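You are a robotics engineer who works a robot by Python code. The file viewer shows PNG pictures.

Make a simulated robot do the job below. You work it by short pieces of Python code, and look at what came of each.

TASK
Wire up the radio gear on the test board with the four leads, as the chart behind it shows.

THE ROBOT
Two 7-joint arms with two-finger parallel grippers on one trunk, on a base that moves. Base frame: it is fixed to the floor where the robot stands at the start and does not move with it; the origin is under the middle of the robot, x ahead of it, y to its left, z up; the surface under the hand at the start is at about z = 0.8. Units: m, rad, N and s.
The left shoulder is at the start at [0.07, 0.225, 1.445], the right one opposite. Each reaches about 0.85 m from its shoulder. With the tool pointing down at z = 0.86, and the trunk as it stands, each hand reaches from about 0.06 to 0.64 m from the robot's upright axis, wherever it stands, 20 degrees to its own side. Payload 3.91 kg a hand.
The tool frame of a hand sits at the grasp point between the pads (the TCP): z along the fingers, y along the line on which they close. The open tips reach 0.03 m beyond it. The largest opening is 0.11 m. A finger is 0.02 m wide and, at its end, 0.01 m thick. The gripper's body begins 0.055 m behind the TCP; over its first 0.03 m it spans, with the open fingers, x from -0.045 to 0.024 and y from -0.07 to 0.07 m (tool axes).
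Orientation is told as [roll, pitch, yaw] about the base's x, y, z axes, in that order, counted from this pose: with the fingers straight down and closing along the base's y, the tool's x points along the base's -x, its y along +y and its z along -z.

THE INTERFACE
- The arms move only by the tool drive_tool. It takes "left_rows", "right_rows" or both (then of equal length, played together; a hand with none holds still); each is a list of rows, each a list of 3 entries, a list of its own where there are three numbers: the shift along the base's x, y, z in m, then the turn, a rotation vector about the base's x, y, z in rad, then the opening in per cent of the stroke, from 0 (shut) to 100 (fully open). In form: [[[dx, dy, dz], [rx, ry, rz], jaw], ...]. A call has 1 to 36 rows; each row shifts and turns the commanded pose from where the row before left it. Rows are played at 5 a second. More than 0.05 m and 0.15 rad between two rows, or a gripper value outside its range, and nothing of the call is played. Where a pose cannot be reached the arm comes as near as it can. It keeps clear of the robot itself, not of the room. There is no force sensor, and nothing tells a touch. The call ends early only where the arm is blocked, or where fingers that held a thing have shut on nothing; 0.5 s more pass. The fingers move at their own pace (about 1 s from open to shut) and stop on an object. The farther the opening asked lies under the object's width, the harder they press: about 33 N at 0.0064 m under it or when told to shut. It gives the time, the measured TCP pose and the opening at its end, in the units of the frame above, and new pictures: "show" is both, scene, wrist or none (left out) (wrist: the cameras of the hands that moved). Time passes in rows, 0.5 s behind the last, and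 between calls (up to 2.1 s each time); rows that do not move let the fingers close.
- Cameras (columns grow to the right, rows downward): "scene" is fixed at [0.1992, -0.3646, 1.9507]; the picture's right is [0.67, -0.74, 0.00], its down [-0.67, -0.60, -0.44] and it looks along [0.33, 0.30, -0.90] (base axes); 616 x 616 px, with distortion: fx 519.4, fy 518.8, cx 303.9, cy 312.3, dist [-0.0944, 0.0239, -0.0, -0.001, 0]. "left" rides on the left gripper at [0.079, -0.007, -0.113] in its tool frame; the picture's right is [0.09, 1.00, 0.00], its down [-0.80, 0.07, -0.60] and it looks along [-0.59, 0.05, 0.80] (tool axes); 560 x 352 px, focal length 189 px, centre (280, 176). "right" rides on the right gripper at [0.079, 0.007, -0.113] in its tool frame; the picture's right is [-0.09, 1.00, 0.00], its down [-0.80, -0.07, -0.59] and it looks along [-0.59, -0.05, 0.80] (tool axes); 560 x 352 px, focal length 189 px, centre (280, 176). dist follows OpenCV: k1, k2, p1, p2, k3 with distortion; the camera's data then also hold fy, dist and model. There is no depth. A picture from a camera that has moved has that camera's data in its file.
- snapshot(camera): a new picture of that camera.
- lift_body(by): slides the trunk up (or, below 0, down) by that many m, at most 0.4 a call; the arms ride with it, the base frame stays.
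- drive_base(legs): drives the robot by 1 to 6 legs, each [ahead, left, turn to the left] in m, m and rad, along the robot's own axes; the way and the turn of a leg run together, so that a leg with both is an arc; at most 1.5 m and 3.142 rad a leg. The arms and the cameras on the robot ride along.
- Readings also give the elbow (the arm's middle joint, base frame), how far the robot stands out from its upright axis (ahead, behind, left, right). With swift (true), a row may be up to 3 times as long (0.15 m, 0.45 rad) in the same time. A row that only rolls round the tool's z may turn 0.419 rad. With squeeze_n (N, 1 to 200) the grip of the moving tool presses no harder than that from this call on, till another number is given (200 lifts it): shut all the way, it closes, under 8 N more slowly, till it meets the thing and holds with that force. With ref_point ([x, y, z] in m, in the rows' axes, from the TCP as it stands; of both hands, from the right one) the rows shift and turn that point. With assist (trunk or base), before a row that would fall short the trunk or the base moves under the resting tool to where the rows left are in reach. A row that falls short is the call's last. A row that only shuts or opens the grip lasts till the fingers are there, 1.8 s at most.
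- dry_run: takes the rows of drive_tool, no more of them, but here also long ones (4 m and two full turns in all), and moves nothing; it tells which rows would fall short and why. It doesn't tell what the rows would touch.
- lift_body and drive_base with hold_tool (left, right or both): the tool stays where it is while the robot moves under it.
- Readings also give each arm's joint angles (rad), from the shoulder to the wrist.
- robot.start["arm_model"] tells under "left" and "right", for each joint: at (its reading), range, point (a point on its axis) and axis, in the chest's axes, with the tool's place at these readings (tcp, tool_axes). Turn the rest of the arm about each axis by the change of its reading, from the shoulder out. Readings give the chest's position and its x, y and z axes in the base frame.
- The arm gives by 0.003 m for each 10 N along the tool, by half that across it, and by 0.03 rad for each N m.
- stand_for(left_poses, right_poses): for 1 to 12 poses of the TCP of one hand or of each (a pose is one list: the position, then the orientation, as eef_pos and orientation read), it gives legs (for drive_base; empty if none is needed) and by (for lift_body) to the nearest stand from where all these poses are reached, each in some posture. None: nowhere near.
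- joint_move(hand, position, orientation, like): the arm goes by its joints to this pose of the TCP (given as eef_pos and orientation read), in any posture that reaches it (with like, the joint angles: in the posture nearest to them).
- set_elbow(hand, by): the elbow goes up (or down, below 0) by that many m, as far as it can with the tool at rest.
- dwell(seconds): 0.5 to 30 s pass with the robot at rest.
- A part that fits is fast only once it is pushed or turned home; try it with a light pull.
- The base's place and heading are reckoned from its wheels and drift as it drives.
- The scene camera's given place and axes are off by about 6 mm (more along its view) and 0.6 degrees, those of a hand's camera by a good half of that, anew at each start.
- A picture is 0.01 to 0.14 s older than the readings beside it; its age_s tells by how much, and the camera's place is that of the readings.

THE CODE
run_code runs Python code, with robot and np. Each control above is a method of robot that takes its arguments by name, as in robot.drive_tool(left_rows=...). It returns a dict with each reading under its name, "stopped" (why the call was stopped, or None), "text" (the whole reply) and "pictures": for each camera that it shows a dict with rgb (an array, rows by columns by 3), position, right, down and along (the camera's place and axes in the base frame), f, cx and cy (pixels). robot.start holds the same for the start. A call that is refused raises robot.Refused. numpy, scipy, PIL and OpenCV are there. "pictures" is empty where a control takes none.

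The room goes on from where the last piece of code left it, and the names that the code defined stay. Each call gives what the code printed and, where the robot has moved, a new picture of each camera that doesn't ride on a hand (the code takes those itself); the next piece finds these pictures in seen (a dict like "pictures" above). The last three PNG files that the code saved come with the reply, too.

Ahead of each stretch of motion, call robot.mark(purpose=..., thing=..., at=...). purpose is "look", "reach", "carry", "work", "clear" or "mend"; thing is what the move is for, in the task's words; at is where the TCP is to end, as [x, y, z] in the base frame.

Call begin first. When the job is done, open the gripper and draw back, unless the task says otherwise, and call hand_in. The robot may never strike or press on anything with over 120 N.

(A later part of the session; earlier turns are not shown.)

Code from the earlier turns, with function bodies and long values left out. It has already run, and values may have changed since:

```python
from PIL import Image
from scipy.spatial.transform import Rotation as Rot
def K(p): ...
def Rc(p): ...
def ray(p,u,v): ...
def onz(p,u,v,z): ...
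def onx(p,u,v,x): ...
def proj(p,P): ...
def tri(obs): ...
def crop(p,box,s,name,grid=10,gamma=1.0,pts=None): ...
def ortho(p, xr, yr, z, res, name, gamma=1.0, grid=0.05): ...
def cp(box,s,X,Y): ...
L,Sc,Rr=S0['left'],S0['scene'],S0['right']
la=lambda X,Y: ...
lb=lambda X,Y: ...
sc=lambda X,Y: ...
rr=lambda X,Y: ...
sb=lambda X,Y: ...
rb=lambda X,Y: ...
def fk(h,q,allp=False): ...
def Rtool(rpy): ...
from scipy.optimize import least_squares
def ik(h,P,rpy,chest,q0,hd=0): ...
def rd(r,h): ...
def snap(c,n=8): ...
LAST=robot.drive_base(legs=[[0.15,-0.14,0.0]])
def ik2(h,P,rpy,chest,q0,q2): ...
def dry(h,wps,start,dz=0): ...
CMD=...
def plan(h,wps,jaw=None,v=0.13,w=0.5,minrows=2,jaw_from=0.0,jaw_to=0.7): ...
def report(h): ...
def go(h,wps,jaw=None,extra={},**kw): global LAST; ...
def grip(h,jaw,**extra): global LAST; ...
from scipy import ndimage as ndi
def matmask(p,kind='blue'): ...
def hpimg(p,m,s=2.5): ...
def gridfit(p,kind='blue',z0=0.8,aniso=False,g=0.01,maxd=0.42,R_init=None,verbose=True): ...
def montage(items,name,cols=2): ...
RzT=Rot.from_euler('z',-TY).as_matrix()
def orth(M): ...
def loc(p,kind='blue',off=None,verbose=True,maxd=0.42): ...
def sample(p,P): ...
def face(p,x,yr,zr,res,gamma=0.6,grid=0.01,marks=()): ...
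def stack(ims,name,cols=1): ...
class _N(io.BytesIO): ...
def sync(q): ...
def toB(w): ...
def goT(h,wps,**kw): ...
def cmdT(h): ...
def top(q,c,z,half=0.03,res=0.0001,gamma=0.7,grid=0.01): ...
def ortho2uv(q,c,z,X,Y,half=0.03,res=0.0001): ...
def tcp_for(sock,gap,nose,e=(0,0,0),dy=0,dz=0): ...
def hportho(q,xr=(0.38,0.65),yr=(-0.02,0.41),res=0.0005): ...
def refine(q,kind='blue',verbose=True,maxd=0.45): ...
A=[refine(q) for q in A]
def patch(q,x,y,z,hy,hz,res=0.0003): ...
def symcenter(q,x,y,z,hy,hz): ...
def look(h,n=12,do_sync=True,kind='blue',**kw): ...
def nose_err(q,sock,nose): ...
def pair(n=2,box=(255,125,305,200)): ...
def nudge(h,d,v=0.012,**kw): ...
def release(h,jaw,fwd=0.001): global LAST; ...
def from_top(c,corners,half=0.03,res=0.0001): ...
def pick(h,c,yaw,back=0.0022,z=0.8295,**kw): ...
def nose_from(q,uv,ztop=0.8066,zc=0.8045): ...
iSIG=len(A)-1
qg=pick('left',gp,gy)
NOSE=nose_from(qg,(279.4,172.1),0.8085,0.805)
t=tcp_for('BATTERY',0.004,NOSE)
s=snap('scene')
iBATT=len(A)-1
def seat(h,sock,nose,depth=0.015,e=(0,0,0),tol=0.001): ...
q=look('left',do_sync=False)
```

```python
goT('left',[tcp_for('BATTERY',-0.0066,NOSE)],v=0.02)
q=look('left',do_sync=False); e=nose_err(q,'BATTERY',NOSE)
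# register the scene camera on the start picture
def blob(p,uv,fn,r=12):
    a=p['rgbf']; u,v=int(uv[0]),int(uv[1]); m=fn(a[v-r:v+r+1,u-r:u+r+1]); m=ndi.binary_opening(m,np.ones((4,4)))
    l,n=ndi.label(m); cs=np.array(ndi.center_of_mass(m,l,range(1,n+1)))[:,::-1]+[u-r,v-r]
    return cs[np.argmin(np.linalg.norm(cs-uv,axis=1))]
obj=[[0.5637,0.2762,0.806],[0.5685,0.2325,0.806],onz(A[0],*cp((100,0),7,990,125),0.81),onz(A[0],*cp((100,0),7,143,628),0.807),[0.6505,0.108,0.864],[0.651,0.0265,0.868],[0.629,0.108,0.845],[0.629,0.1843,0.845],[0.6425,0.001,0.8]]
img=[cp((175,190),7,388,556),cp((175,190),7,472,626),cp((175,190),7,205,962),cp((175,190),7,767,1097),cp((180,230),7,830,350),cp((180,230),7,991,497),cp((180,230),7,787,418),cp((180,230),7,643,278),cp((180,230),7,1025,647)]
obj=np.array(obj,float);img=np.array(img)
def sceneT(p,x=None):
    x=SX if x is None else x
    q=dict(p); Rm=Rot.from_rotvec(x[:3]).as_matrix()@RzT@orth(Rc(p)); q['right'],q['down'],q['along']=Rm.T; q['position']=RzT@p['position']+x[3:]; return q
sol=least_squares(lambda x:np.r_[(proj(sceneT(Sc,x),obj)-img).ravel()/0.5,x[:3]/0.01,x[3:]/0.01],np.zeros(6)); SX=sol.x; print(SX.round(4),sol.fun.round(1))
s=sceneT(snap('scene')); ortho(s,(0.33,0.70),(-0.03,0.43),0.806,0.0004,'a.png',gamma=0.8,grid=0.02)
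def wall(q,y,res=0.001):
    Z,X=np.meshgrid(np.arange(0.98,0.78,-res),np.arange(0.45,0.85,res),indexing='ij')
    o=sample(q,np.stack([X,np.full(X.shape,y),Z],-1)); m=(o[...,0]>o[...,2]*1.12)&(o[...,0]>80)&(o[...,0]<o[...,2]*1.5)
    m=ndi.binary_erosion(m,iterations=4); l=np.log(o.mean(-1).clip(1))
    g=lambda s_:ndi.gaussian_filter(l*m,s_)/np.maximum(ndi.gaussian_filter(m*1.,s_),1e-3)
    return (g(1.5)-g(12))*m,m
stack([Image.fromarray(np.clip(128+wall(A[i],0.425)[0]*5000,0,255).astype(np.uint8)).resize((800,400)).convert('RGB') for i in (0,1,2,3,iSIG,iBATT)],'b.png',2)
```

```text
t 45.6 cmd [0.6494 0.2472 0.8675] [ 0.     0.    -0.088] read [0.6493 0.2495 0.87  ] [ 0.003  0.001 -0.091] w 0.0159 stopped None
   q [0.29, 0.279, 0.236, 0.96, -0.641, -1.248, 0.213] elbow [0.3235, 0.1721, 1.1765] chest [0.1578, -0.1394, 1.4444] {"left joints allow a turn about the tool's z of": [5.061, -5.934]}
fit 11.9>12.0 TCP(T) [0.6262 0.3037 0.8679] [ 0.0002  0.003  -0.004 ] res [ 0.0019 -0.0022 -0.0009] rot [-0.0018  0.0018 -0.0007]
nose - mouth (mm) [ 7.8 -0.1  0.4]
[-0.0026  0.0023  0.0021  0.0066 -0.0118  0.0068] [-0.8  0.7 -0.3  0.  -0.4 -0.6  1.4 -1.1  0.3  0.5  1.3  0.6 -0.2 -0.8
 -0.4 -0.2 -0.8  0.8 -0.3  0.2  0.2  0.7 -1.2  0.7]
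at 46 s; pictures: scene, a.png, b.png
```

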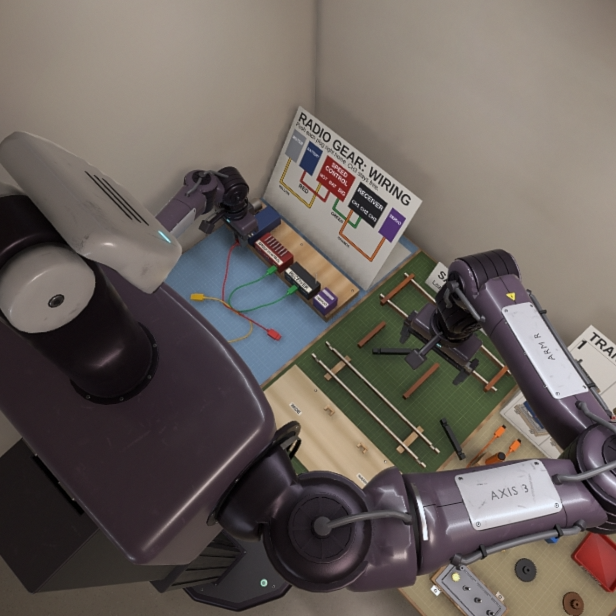

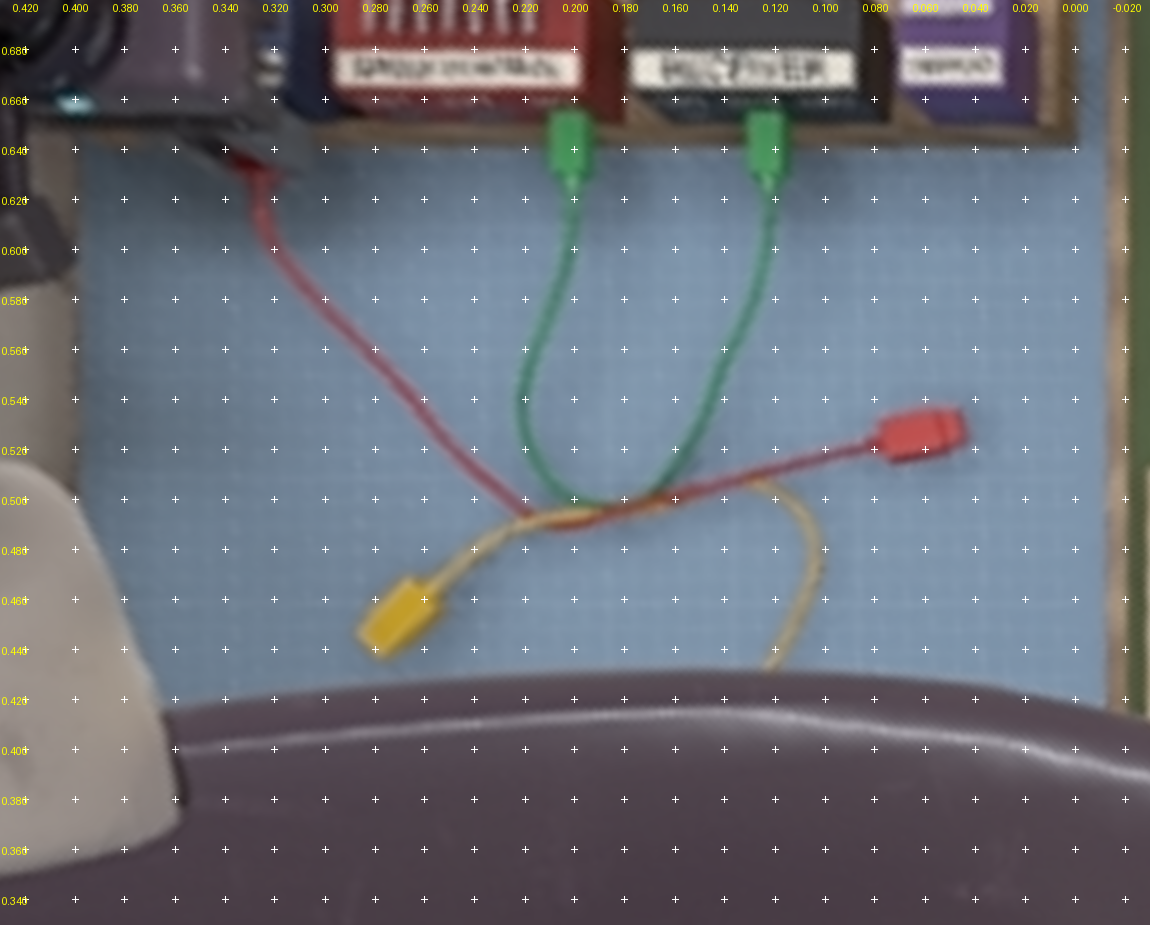

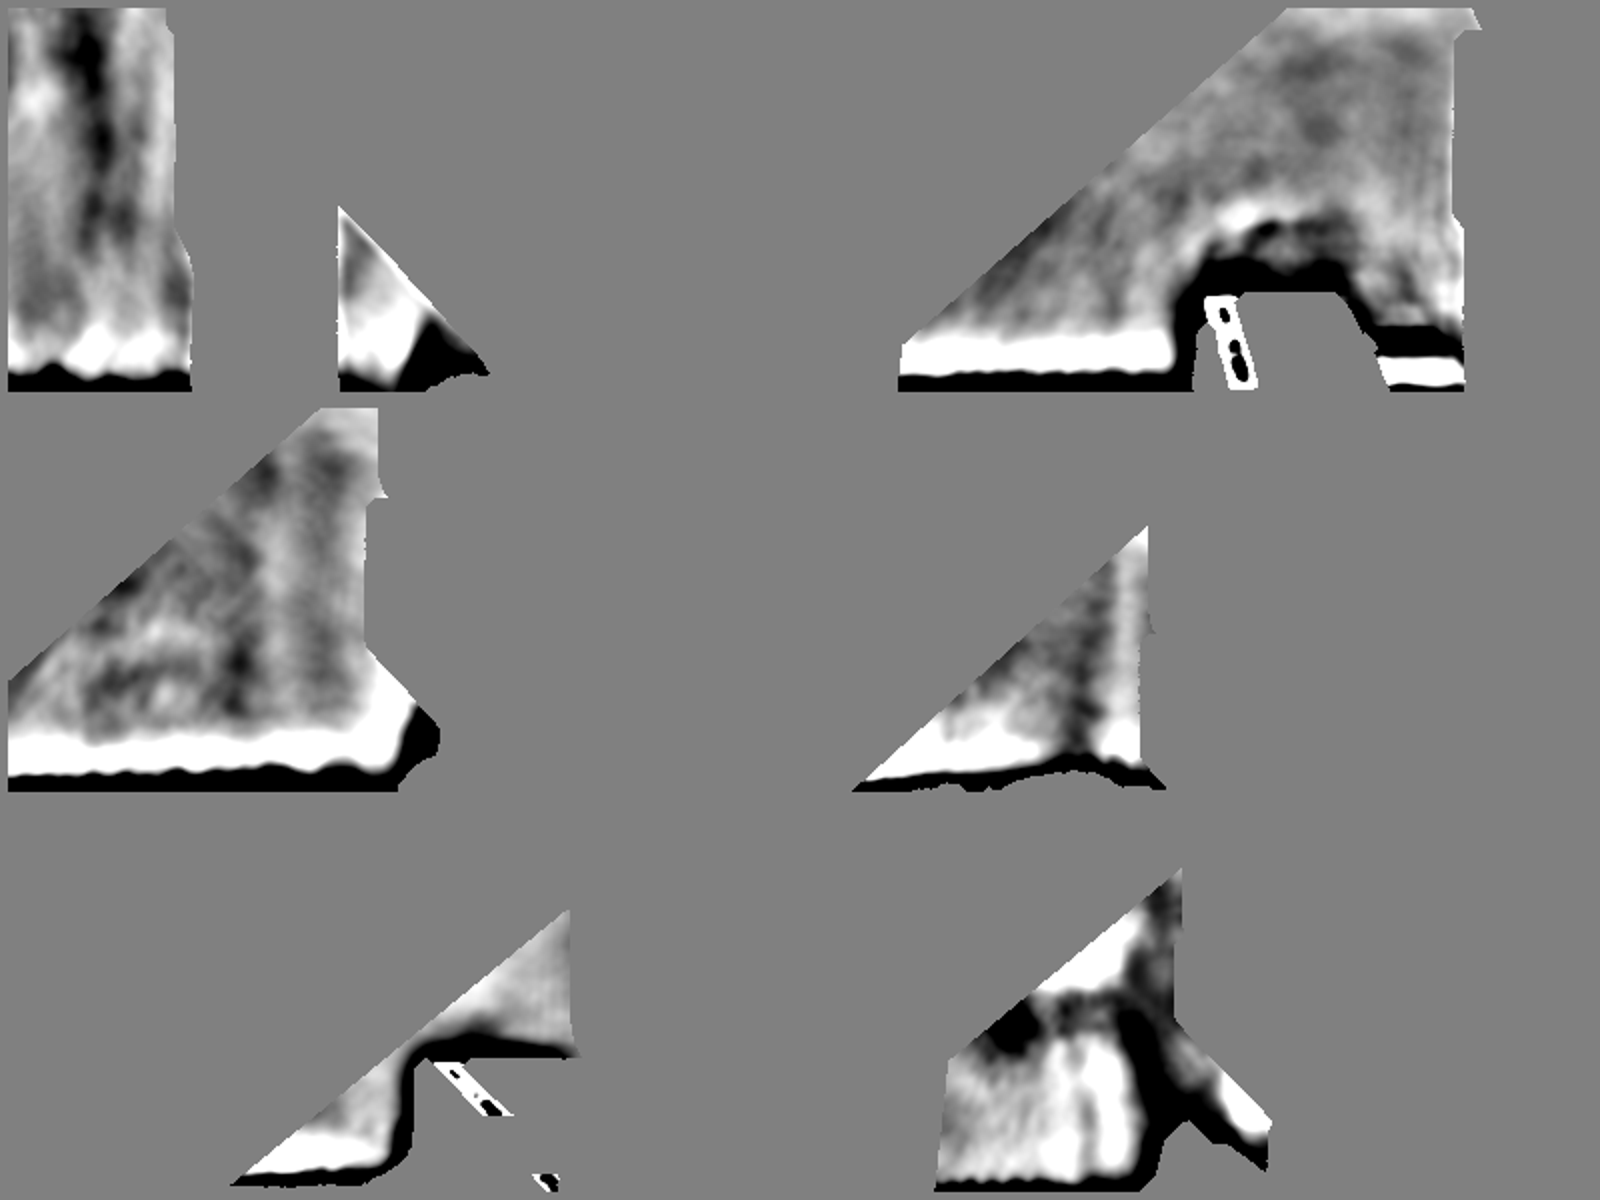

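```python
def dryT(h,wps):
    return dry(h,[toB(w) for w in wps],(CMD[h][0],CMD[h][1].as_euler('xyz')))
T0=cmdT('left')[0]
print(dryT('left',[[*(T0+[0,0,0.022]),0],[0.56,0.27,0.895,0.7],[0.49,0.255,0.885,1.7],[0.456,0.266,0.85,2.3],[0.456,0.266,0.829,2.3],[0.50,0.27,0.875,1.5],[0.58,0.25,0.875,0.3],[0.626,0.248,0.867,0],[0.626,0.248,0.89,0],[0.526,0.068,0.85,-1.35],[0.526,0.068,0.83,-1.35],[0.626,0.216,0.867,0]]))
print(dryT('left',[[*(T0+[0,0,0.022]),0],[0.526,0.068,0.85,-1.35],[0.526,0.068,0.83,-1.35],[0.626,0.216,0.867,0]]))
def simpath(h,wps,q0=None,step=0.02,verbose=True):
    q=np.array(LAST[h+'_joint angles'] if q0 is None else q0); ch=np.array(LAST['chest position']); w0=np.r_[cmdT(h)[0],cmdT(h)[1]]
    for w in wps:
        w=np.array(w if len(w)>4 else [*w[:3],0,0,w[3]],float); n=int(max(np.linalg.norm(w[:3]-w0[:3])/step,np.abs(w[3:]-w0[3:]).max()/0.15))+1
        for a in np.linspace(0,1,n+1)[1:]:
            b=toB(w0+(w-w0)*a); q,e,pts=ik(h,b[:3],b[3:],ch,q)
        w0=w
        if verbose: print(w.round(3),q.round(2),round(e,4),'elbow',(RzT@pts[3]).round(2),'j5',(RzT@pts[4]).round(3))
    return q
simpath('left',[[*(T0+[0,0,0.022]),0],[0.56,0.27,0.895,0.7],[0.49,0.255,0.885,1.7],[0.456,0.266,0.85,2.3],[0.456,0.266,0.829,2.3],[0.626,0.248,0.867,0],[0.626,0.36,0.867,0]])
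```

```text
every row is in reach
every row is in reach
[0.625 0.304 0.889 0.    0.    0.   ] [ 0.29  0.26  0.27  1.01 -0.67 -1.32  0.23] 0.0 elbow [0.31 0.2  1.17] j5 [0.554 0.32  1.098]
[0.56  0.27  0.895 0.    0.    0.7  ] [ 0.02  0.07  0.38  1.41 -0.42 -1.45  0.64] 0.0 elbow [0.24 0.13 1.15] j5 [0.486 0.266 1.094]
[0.49  0.255 0.885 0.    0.    1.7  ] [-0.18 -0.08  0.4   1.62  0.04 -1.43  1.17] 0.0 elbow [0.18 0.09 1.15] j5 [0.426 0.217 1.086]
[0.456 0.266 0.85  0.    0.    2.3  ] [-0.18 -0.17  0.5   1.56  0.27 -1.31  1.43] 0.0 elbow [0.18 0.06 1.15] j5 [0.409 0.21  1.059]
[0.456 0.266 0.829 0.    0.    2.3  ] [-0.15 -0.18  0.52  1.47  0.25 -1.25  1.43] 0.0 elbow [0.19 0.06 1.15] j5 [0.41  0.211 1.043]
[0.626 0.248 0.867 0.    0.    0.   ] [ 0.26  0.23  0.12  1.02 -0.65 -1.26  0.36] 0.0 elbow [0.3  0.18 1.17] j5 [0.559 0.273 1.08 ]
[0.626 0.36  0.867 0.    0.    0.   ] [ 0.43  0.39  0.19  0.7  -0.66 -1.14  0.17] 0.0 elbow [0.34 0.23 1.2 ] j5 [0.559 0.372 1.089]
at 46 s; pictures: scene
```

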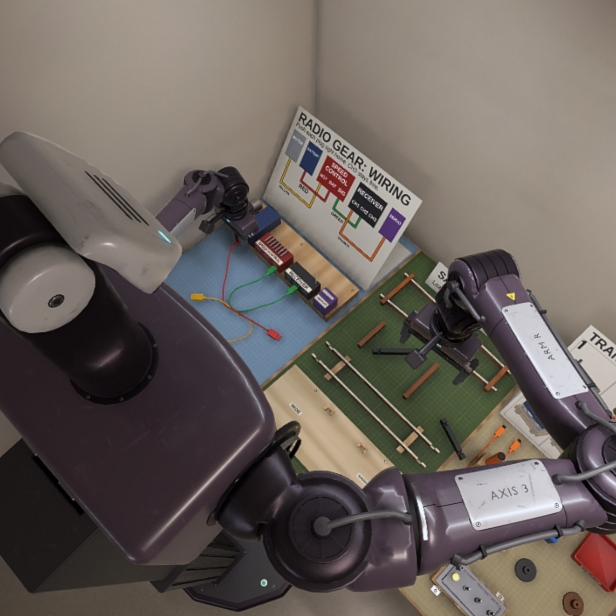

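```python
gp=np.array([0.456,0.267]); gy=2.3
T0=cmdT('left')[0]
robot.mark(purpose='clear',thing='red lead plug in BATTERY',at=toB(T0+[0,0,0.022]))
release('left',26)
robot.mark(purpose='reach',thing='yellow lead plug',at=toB([*gp,0.83]))
goT('left',[[*(T0+[-0.001,0,0.022]),0],[0.565,0.28,0.895,0.7],[0.49,0.267,0.882,1.7],[*gp,0.855,gy]],jaw=32,v=0.11,w=0.68)
q=look('left')
crop(q,(0,0,560,260),2.5,'a.png',grid=20)
stack([top(q,gp,0.810),crop(q,(250,110,310,170),10,_N(),gamma=0.6)],'b.png',2)
```

```text
w 0.0289
t 52.4 cmd [0.4778 0.2257 0.855 ] [0.    0.    2.212] read [0.4763 0.2294 0.8562] [ 1.000e-03 -6.000e-03  2.207e+00] w 0.0347 stopped None
   q [-0.18, -0.18, 0.513, 1.585, 0.29, -1.33, 1.389] elbow [0.1882, 0.0401, 1.1479] chest [0.157, -0.1406, 1.4443] {"left joints allow a turn about the tool's z of": [6.283, -0.175]}
fit 11.9>12.0 TCP(T) [0.4584 0.2688 0.8552] [ 1.700e-03 -2.900e-03  2.297e+00] res [ 0.0045 -0.0012 -0.0001] rot [-0.001   0.0021  0.0011]
at 52 s; pictures: scene, a.png, b.png
```

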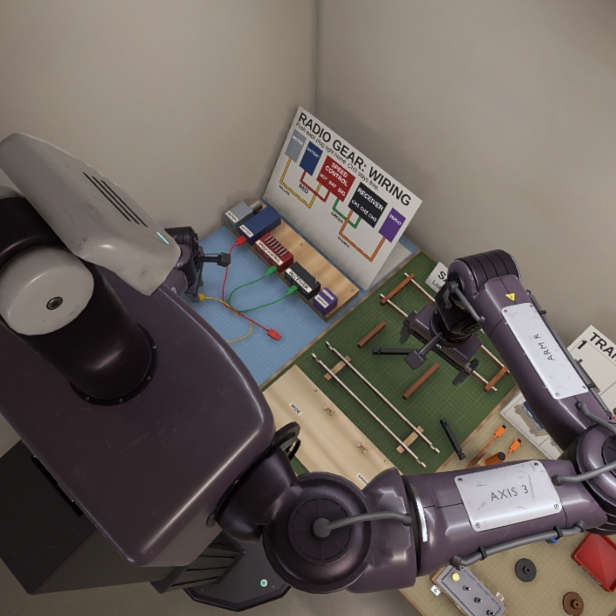

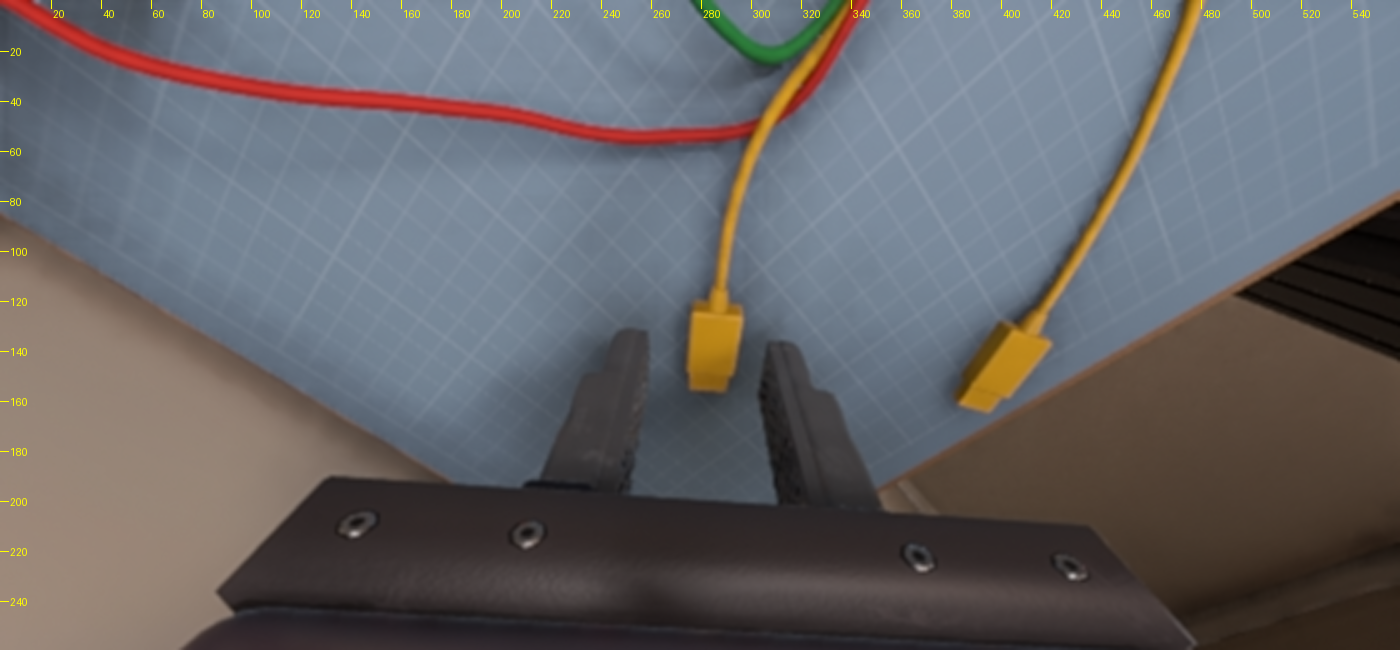

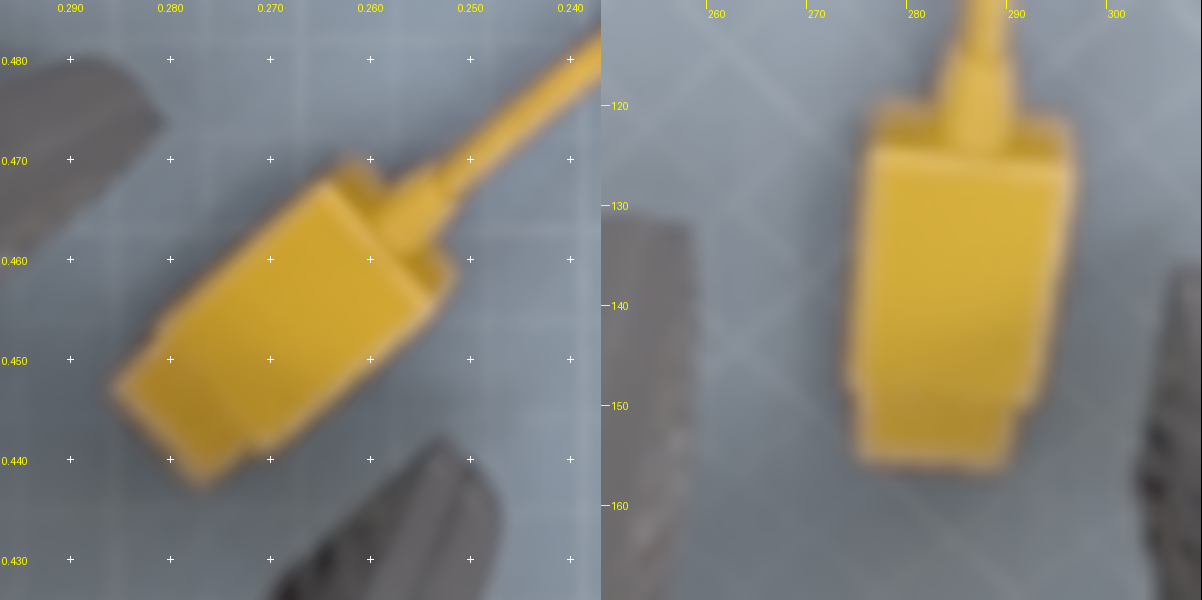

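```python
iY=len(A)-1
gp,gy=from_top(gp,[(155,327),(266,455),(323,178),(436,307)])
qg=pick('left',gp,gy)
stack([crop(A[iBATT-1],(255,125,305,200),10,_N(),gamma=0.5),crop(qg,(255,125,305,200),10,_N(),gamma=0.5)],'b.png',2)
ortho(A[iY],(0.33,0.52),(0.1,0.43),0.806,0.00025,'a.png',gamma=0.8,grid=0.02)
```

```text
centre [0.4543 0.2675] yaw 2.292 L 0.0225 W 0.0169
t 53.6 cmd [0.4775 0.2245 0.8295] [0.    0.    2.203] read [0.4734 0.2268 0.8303] [ 1.000e-03 -6.000e-03  2.209e+00] w 0.0348 stopped None
   q [-0.164, -0.182, 0.536, 1.497, 0.237, -1.255, 1.424] elbow [0.1905, 0.0422, 1.1491] chest [0.1569, -0.1406, 1.4445] {"left joints allow a turn about the tool's z of": [6.283, 0.0]}
t 54.5 cmd [0.4775 0.2245 0.8295] [0.    0.    2.203] read [0.4753 0.2264 0.8292] [-2.000e-03 -2.000e-03  2.202e+00] w 0.016 stopped None
   q [-0.164, -0.185, 0.539, 1.499, 0.232, -1.255, 1.419] elbow [0.19, 0.0388, 1.1493] chest [0.1569, -0.1406, 1.4445] {"left joints allow a turn about the tool's z of": [6.283, 0.0]}
fit 12.8>12.9 TCP(T) [0.456  0.265  0.8295] [-7.0000e-04  1.2000e-03  2.2916e+00] res [ 0.0026 -0.002   0.0001] rot [0.     0.0025 0.0004]
at 55 s; pictures: scene, b.png, a.png
```

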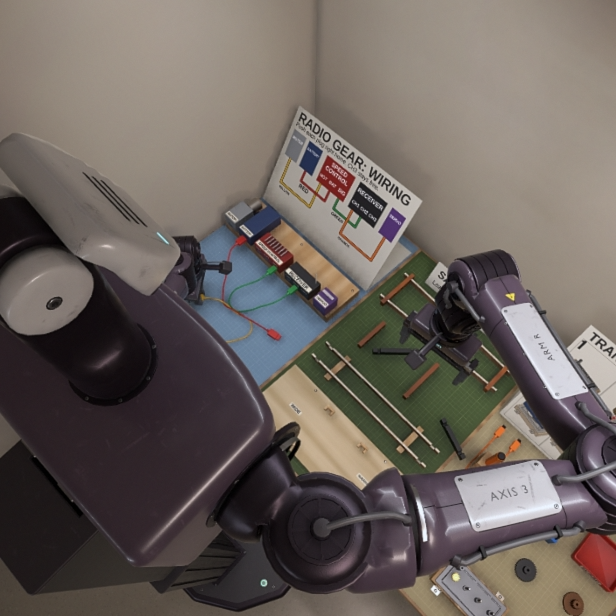

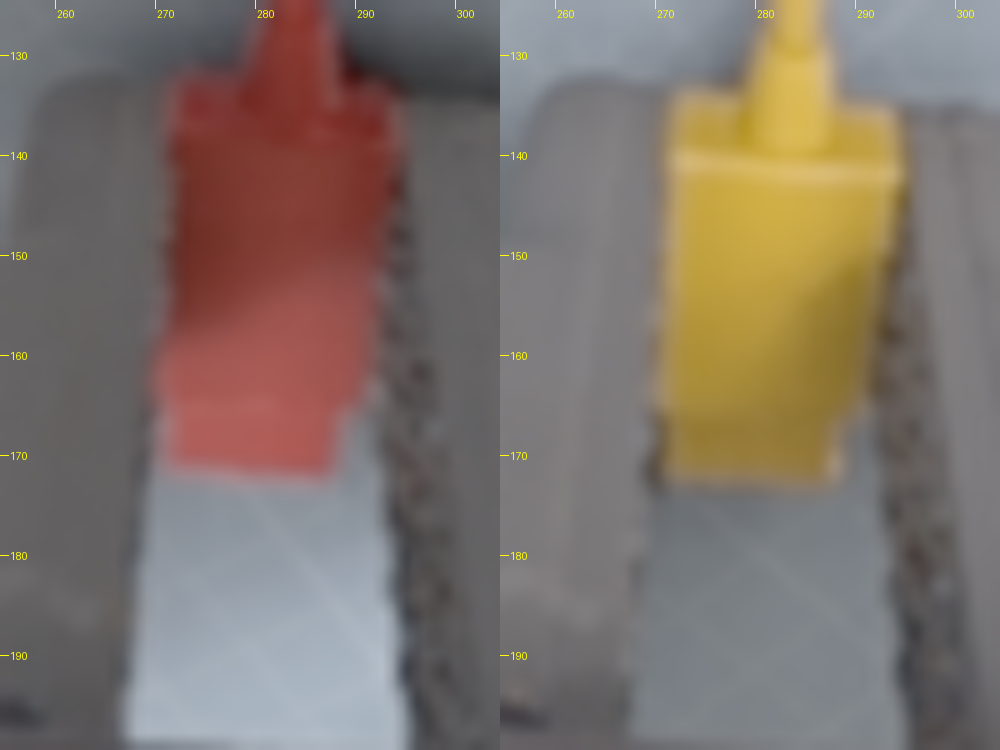

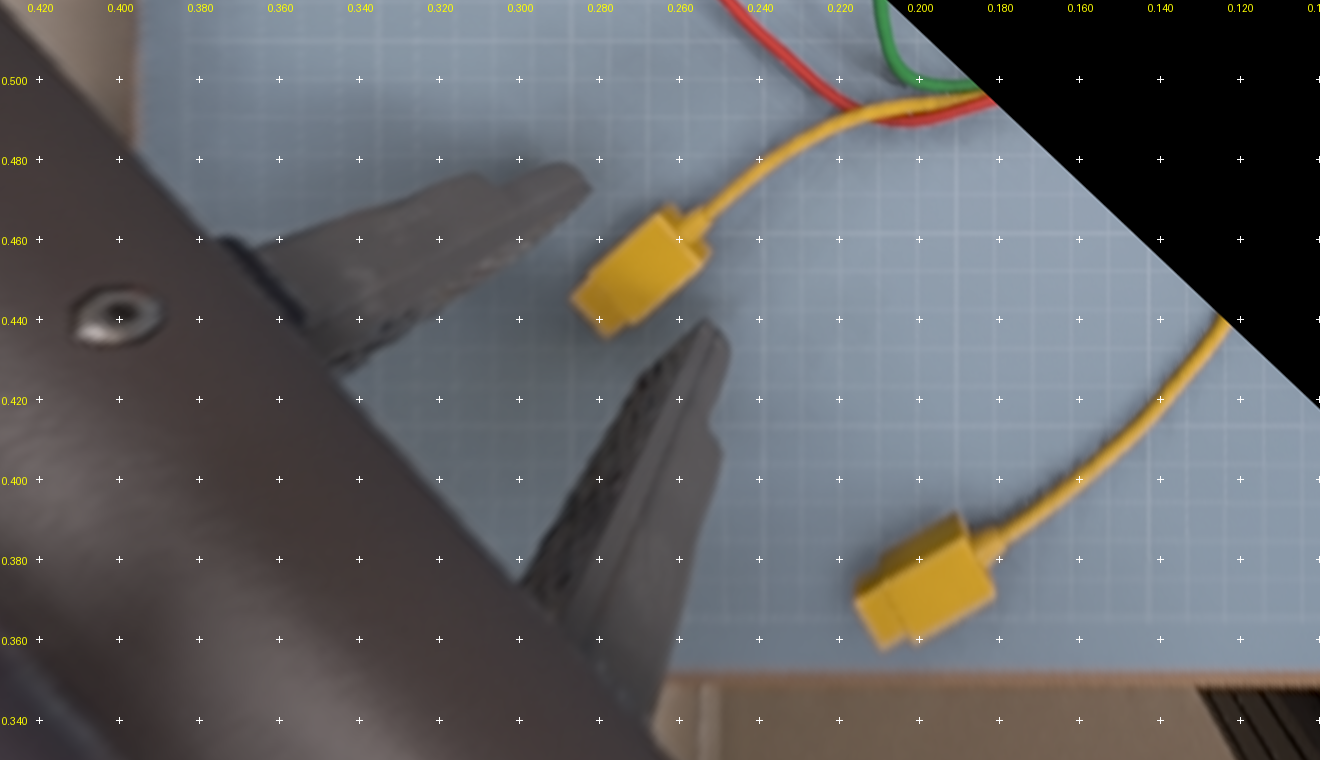

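```python
NOSE=nose_from(qg,(279.5,172.7),0.8081,0.8046); EE=(0,-0.045,0)
t=tcp_for('MOT',0.004,NOSE,EE,dz=0.001)
robot.mark(purpose='carry',thing='yellow lead plug to speed control MOT',at=toB(t[:3]))
goT('left',[[0.475,0.262,0.862,1.95],[0.54,0.265,0.885,1.0],[0.592,0.25,0.874,0.2],t],v=0.09,w=0.65)
q=look('left'); nose_err(q,'MOT',NOSE); pair(2)
crop(q,(0,0,560,260),2.5,'a.png',grid=20)
s=sceneT(snap('scene')); ortho(s,(0.33,0.70),(-0.03,0.43),0.806,0.0004,'c.png',gamma=0.8,grid=0.02)
```

```text
nose in tool [-0.0221  0.001   0.0249]
t 58.9 cmd [0.6322 0.1922 0.8674] [ 0.    -0.045 -0.089] read [0.629  0.1961 0.8677] [-0.005 -0.047 -0.083] w 0.0161 stopped None
   q [0.145, 0.209, 0.195, 1.173, -0.649, -1.246, 0.323] elbow [0.2827, 0.1492, 1.1588] chest [0.1584, -0.1392, 1.4433] {"left joints allow a turn about the tool's z of": [5.236, -3.142]}
fit 11.7>11.8 TCP(T) [0.6113 0.2488 0.8667] [-0.0057 -0.0456  0.0061] res [ 0.0018 -0.0025 -0.0004] rot [-0.0005  0.0021  0.0003]
nose - mouth (mm) [-5.5  1.5  0.4]
at 59 s; pictures: scene, b.png, a.png, c.png
```

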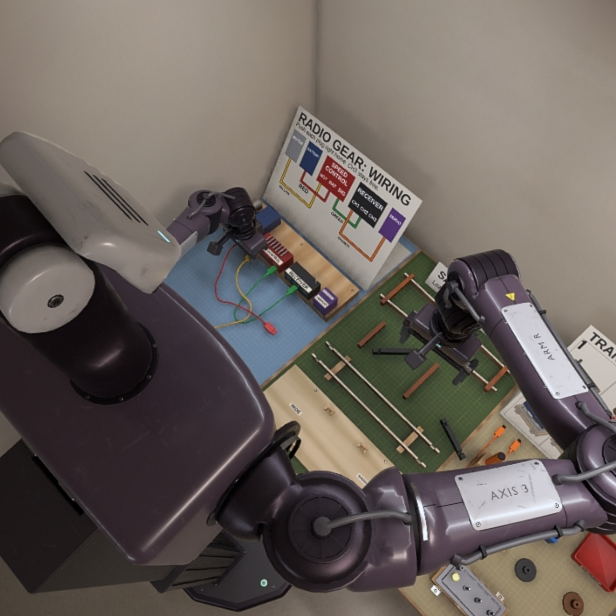

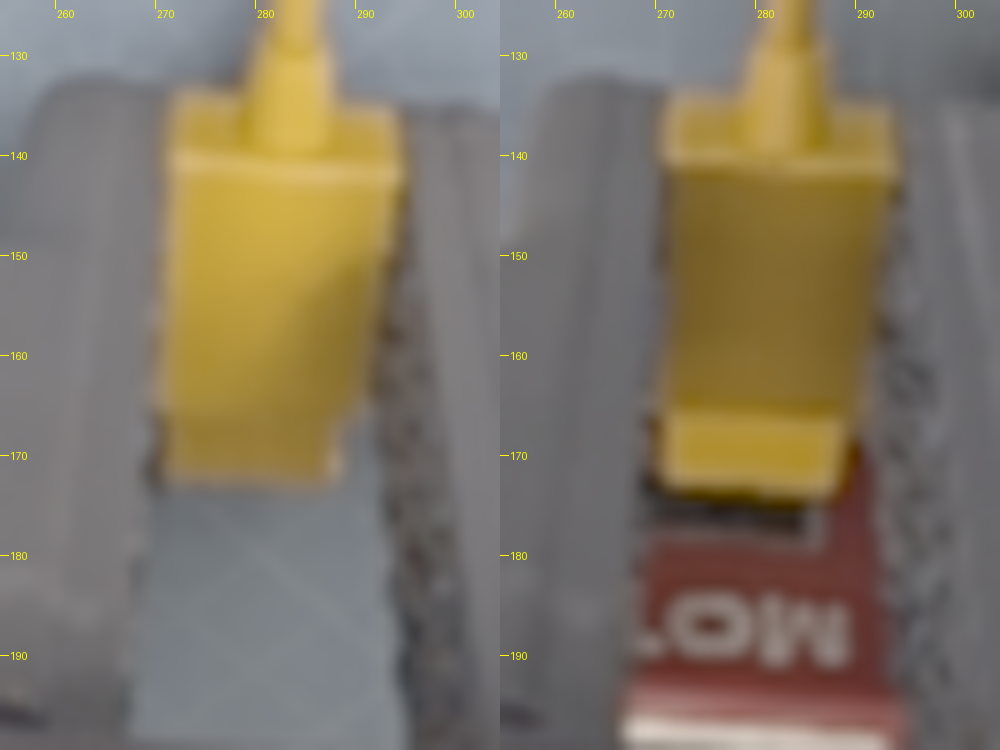

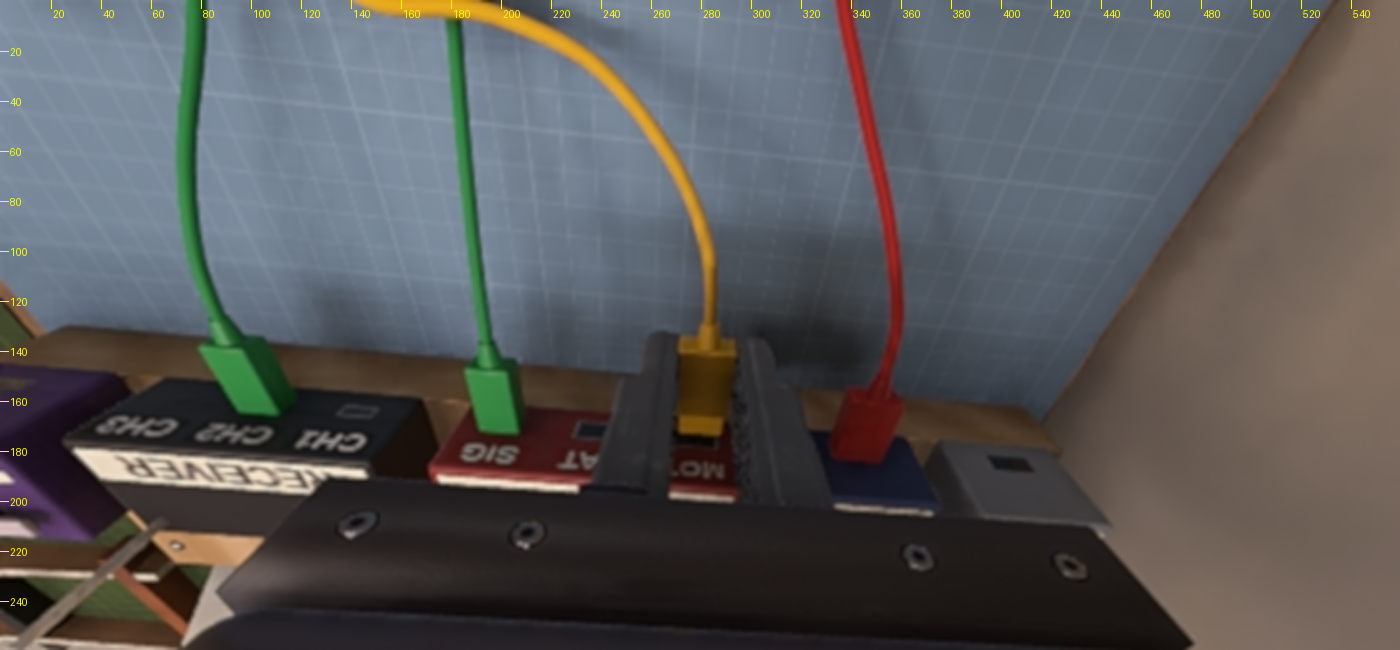

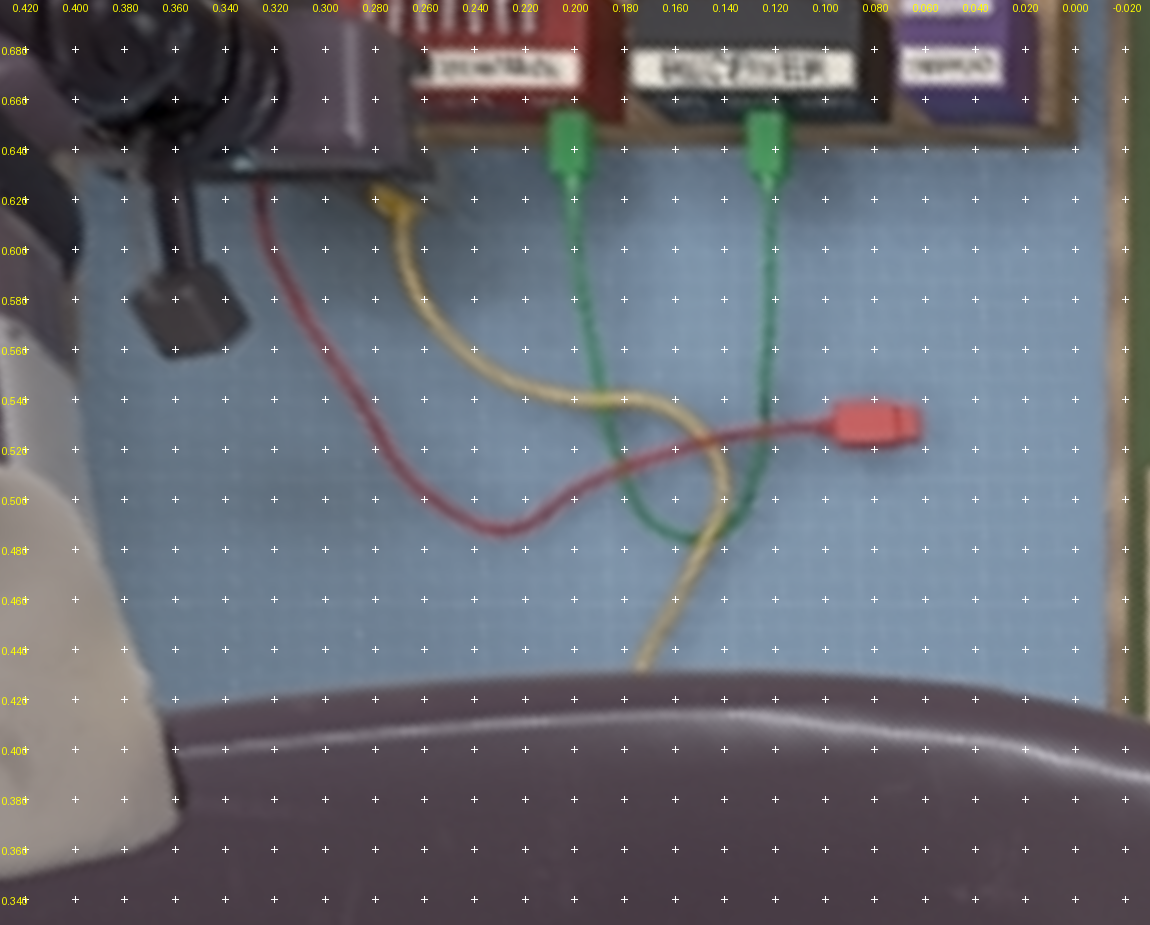

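```python
EE=(0,-0.04,0); NOSE=nose_from(qg,(279.4,173.0),0.8082,0.8047)
robot.mark(purpose='work',thing='yellow lead plug into speed control MOT',at=toB(tcp_for('MOT',-0.008,NOSE,EE)[:3]))
e=seat('left','MOT',NOSE,0.015,EE)
pair(3)
```

```text
nose in tool [-0.0224  0.0009  0.0248]
t 59.7 cmd [0.6353 0.192  0.8664] [ 0.    -0.04  -0.088] read [0.6323 0.1942 0.8667] [ 0.002 -0.041 -0.091] w 0.0161 stopped None
   q [0.162, 0.213, 0.175, 1.154, -0.639, -1.25, 0.319] elbow [0.2895, 0.152, 1.161] chest [0.1585, -0.1392, 1.4433] {"left joints allow a turn about the tool's z of": [5.236, -3.142]}
fit 11.7>11.9 TCP(T) [0.6155 0.247  0.8661] [ 0.0005 -0.0378 -0.0026] res [ 0.0028 -0.0034 -0.0007] rot [-0.0017  0.0025 -0.0007]
nose - mouth (mm) [-1.2 -0.5 -0.3]
t 61.5 cmd [0.651  0.1906 0.8664] [-0.    -0.04  -0.088] read [0.6426 0.1933 0.8676] [ 0.001 -0.028 -0.093] w 0.016 stopped None
   q [0.215, 0.218, 0.155, 1.089, -0.621, -1.253, 0.309] elbow [0.3025, 0.1556, 1.1612] chest [0.1542, -0.1389, 1.4449] {"left joints allow a turn about the tool's z of": [5.236, -3.665]}
fit 11.8>11.9 TCP(T) [0.6248 0.2475 0.867 ] [ 0.0012 -0.025  -0.0034] res [ 0.0015 -0.0023 -0.0001] rot [-0.0007  0.0028  0.0005]
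nose - mouth (mm) [7.8 0.  0.2]
at 62 s; pictures: scene, b.png
```

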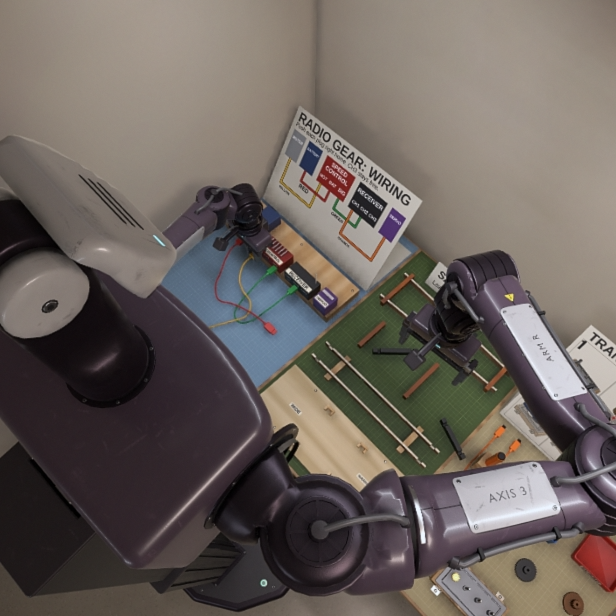

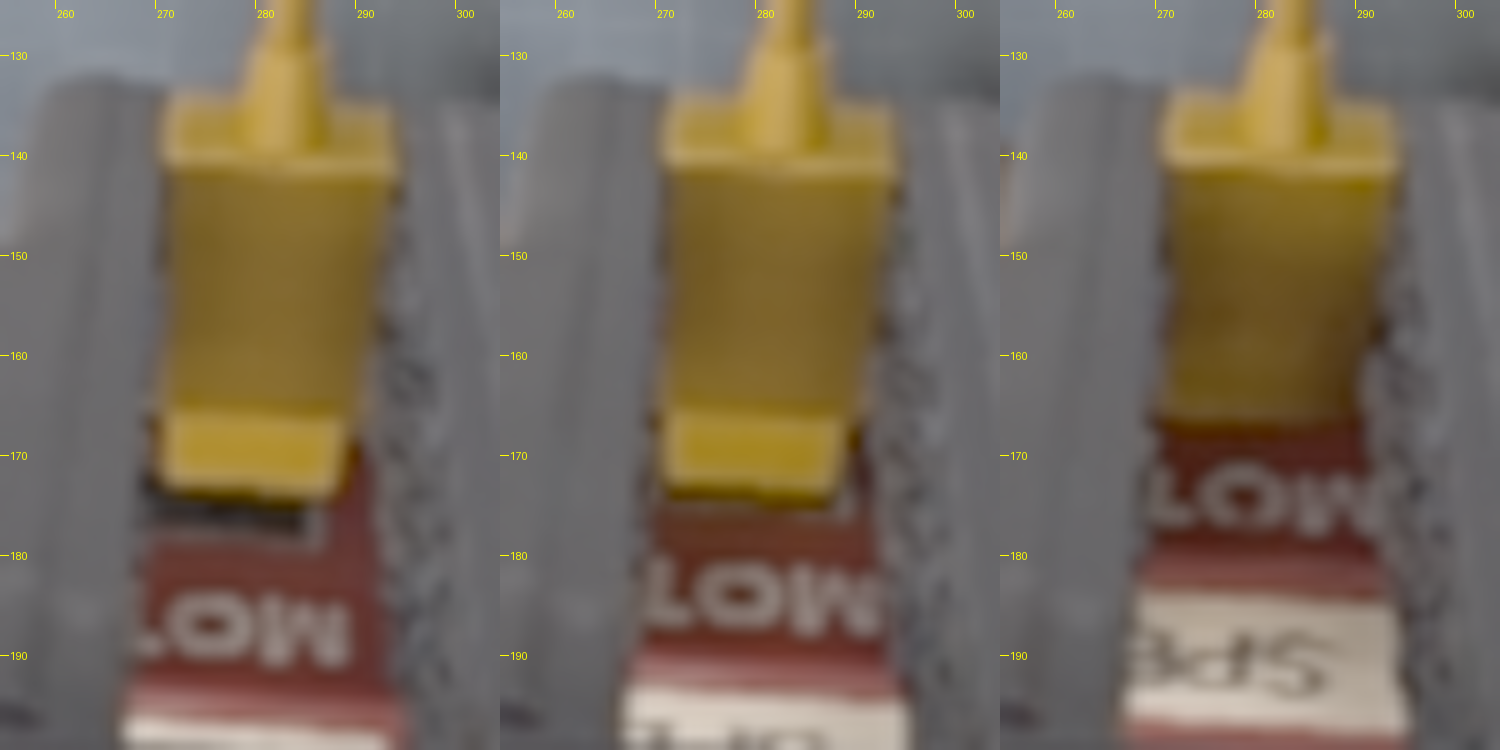

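```python
goT('left',[tcp_for('MOT',-0.0066,NOSE,EE)],v=0.02)
q=look('left',do_sync=False); e=nose_err(q,'MOT',NOSE)
assert e[0]>0.0073
gp=np.array([0.531,0.086]); gy=-1.55
T0=cmdT('left')[0]
robot.mark(purpose='clear',thing='yellow lead plug in MOT',at=toB(T0+[0,0,0.022]))
release('left',25)
robot.mark(purpose='reach',thing='red lead, second plug',at=toB([*gp,0.83]))
goT('left',[[*(T0+[-0.002,0,0.022]),0,-0.03,0],[0.58,0.175,0.897,-0.65],[*gp,0.857,gy]],jaw=30,v=0.11,w=0.65)
q=look('left')
crop(q,(0,0,560,260),2.5,'a.png',grid=20)
stack([top(q,gp,0.810),crop(q,(250,110,310,170),10,_N(),gamma=0.6)],'b.png',2)
```

```text
t 62.4 cmd [0.6427 0.1914 0.8664] [-0.    -0.04  -0.088] read [0.6422 0.1933 0.8674] [ 0.004 -0.042 -0.093] w 0.016 stopped None
   q [0.188, 0.216, 0.161, 1.124, -0.625, -1.244, 0.314] elbow [0.2989, 0.1505, 1.1644] chest [0.1579, -0.1406, 1.4444] {"left joints allow a turn about the tool's z of": [5.236, -3.316]}
fit 11.9>12.0 TCP(T) [0.6244 0.2475 0.8668] [ 0.0026 -0.0386 -0.0031] res [ 0.0024 -0.0015 -0.0002] rot [-0.0013  0.0038  0.0011]
nose - mouth (mm) [7.8 0.  0.4]
w 0.0281
t 67.0 cmd [0.5365 0.0387 0.857 ] [ 0.     0.    -1.639] read [0.5352 0.0409 0.8583] [ 0.002  0.002 -1.64 ] w 0.0308 stopped None
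   q [0.035, 0.367, -0.387, 1.442, -0.981, -1.148, -0.3] elbow [0.2526, 0.1845, 1.1606] chest [0.1583, -0.1401, 1.4444] {"left joints allow a turn about the tool's z of": [4.014, -3.665]}
fit 11.6>11.9 TCP(T) [0.5309 0.086  0.8582] [ 0.0019  0.0055 -1.5523] res [ 0.0018 -0.0011  0.0008] rot [-0.001   0.0036  0.0006]
at 67 s; pictures: scene, a.png, b.png
```

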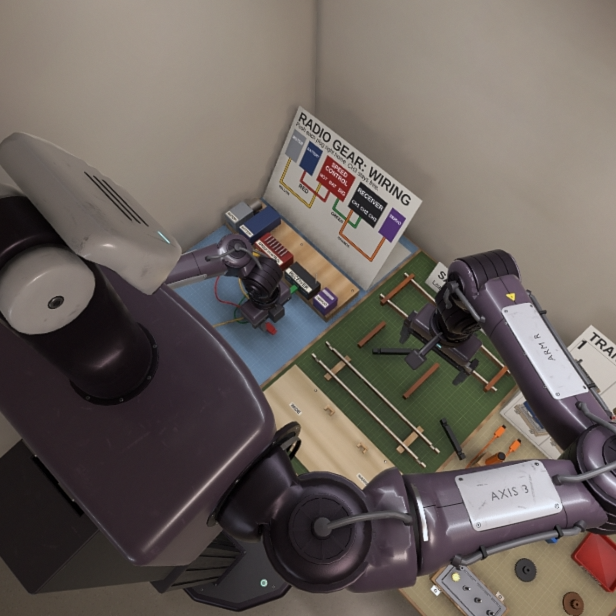

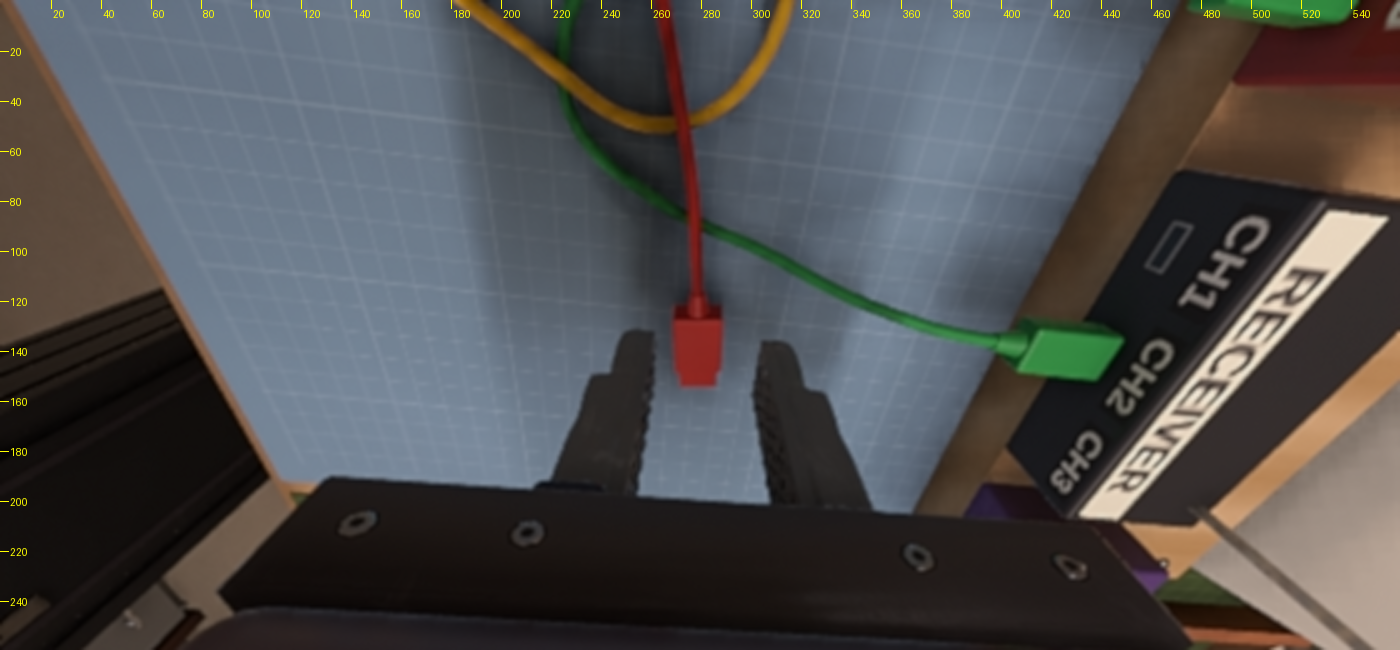

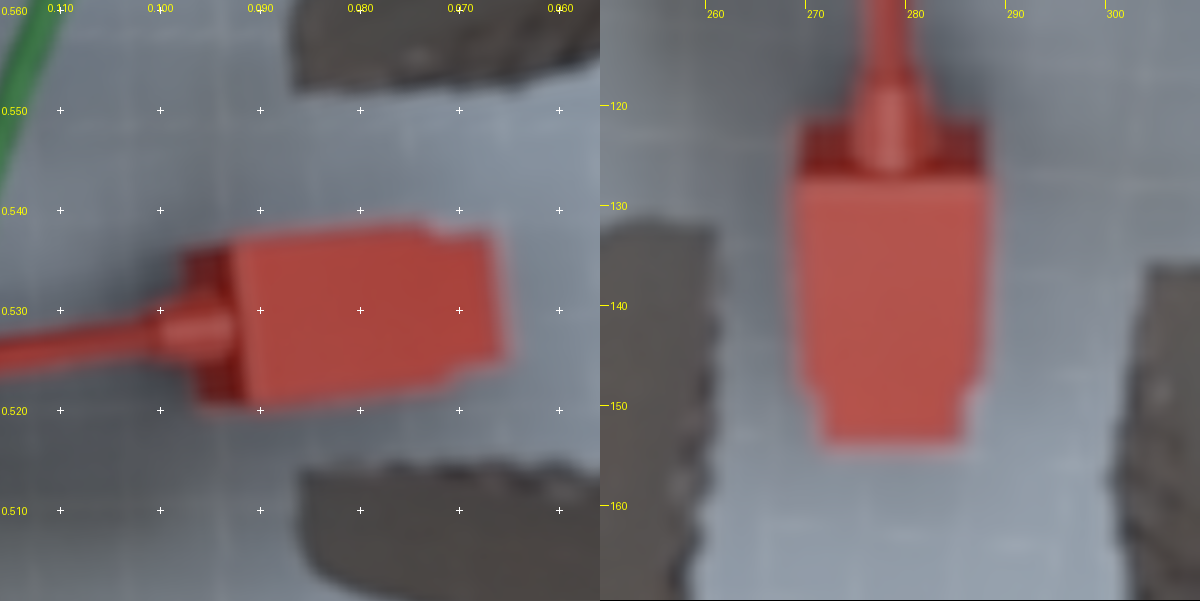

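```python
def pmodel(D):
    L_,W,H,l,w,hh=D
    return np.array([[-L_/2,W/2,H/2],[-L_/2,-W/2,H/2],[-L_/2,W/2,-H/2],[-L_/2,-W/2,-H/2],[L_/2,W/2,H/2],[L_/2,-W/2,H/2],[L_/2+l,w/2,hh/2],[L_/2+l,-w/2,hh/2]])
BIG=[0.023,0.0162,0.010,0.0078,0.0134,0.007]; SMALL=[0.0232,0.0122,0.009,0.0072,0.008,0.0042]
def lowest(D,x):
    L_,W,H,l,w,hh=D; P=np.array([[a*L_/2,b*W/2,-H/2] for a in(-1,1) for b in(-1,1)]+[[L_/2+l,b*w/2,-hh/2] for b in(-1,1)])
    return (Rot.from_euler('xyz',x[3:]).apply(P)+x[:3])[:,2].min()
def pfit(q,uv,D,x0,onmat=True):
    uv=np.array(uv,float); ok=~np.isnan(uv[:,0])
    def f(x):
        r=(proj(q,Rot.from_euler('xyz',x[3:]).apply(pmodel(D))+x[:3])-uv)[ok].ravel()/0.3
        return np.r_[r,(lowest(D,x)-0.8)/(0.0002 if onmat else 0.05),x[3]/0.1]
    s=least_squares(f,x0,x_scale=[.001]*3+[.03]*3); print('pose',s.x.round(4),'rms px',(np.sqrt(np.mean(s.fun[:-2]**2))*.3).round(2)); return s.x
def o2uv(q,c,z,pts): return [ortho2uv(q,c,z,*p) for p in pts]
q1=A[iBATT-2]
pfit(q1,o2uv(q1,(0.5518,0.0556),0.81,[(171,345),(300,442),(153,377),(278,472),(298,157),(430,262),(360,100),(468,183)]),BIG,[0.552,0.056,0.805,0,0.01,-0.65])
X=pfit(q,o2uv(q,gp,0.81,[(233,241),(249,410),(182,248),(197,408),(427,221),(443,386),(495,230),(509,363)]),BIG,[0.53,0.085,0.807,0,0.2,-1.5])
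```

```text
pose [ 0.5518  0.0556  0.8056  0.0334 -0.0334 -0.6182] rms px 0.42
pose [ 0.5295  0.0837  0.8076  0.0144  0.2174 -1.4644] rms px 0.49
at 67 s; pictures: none, as the robot has not moved
```

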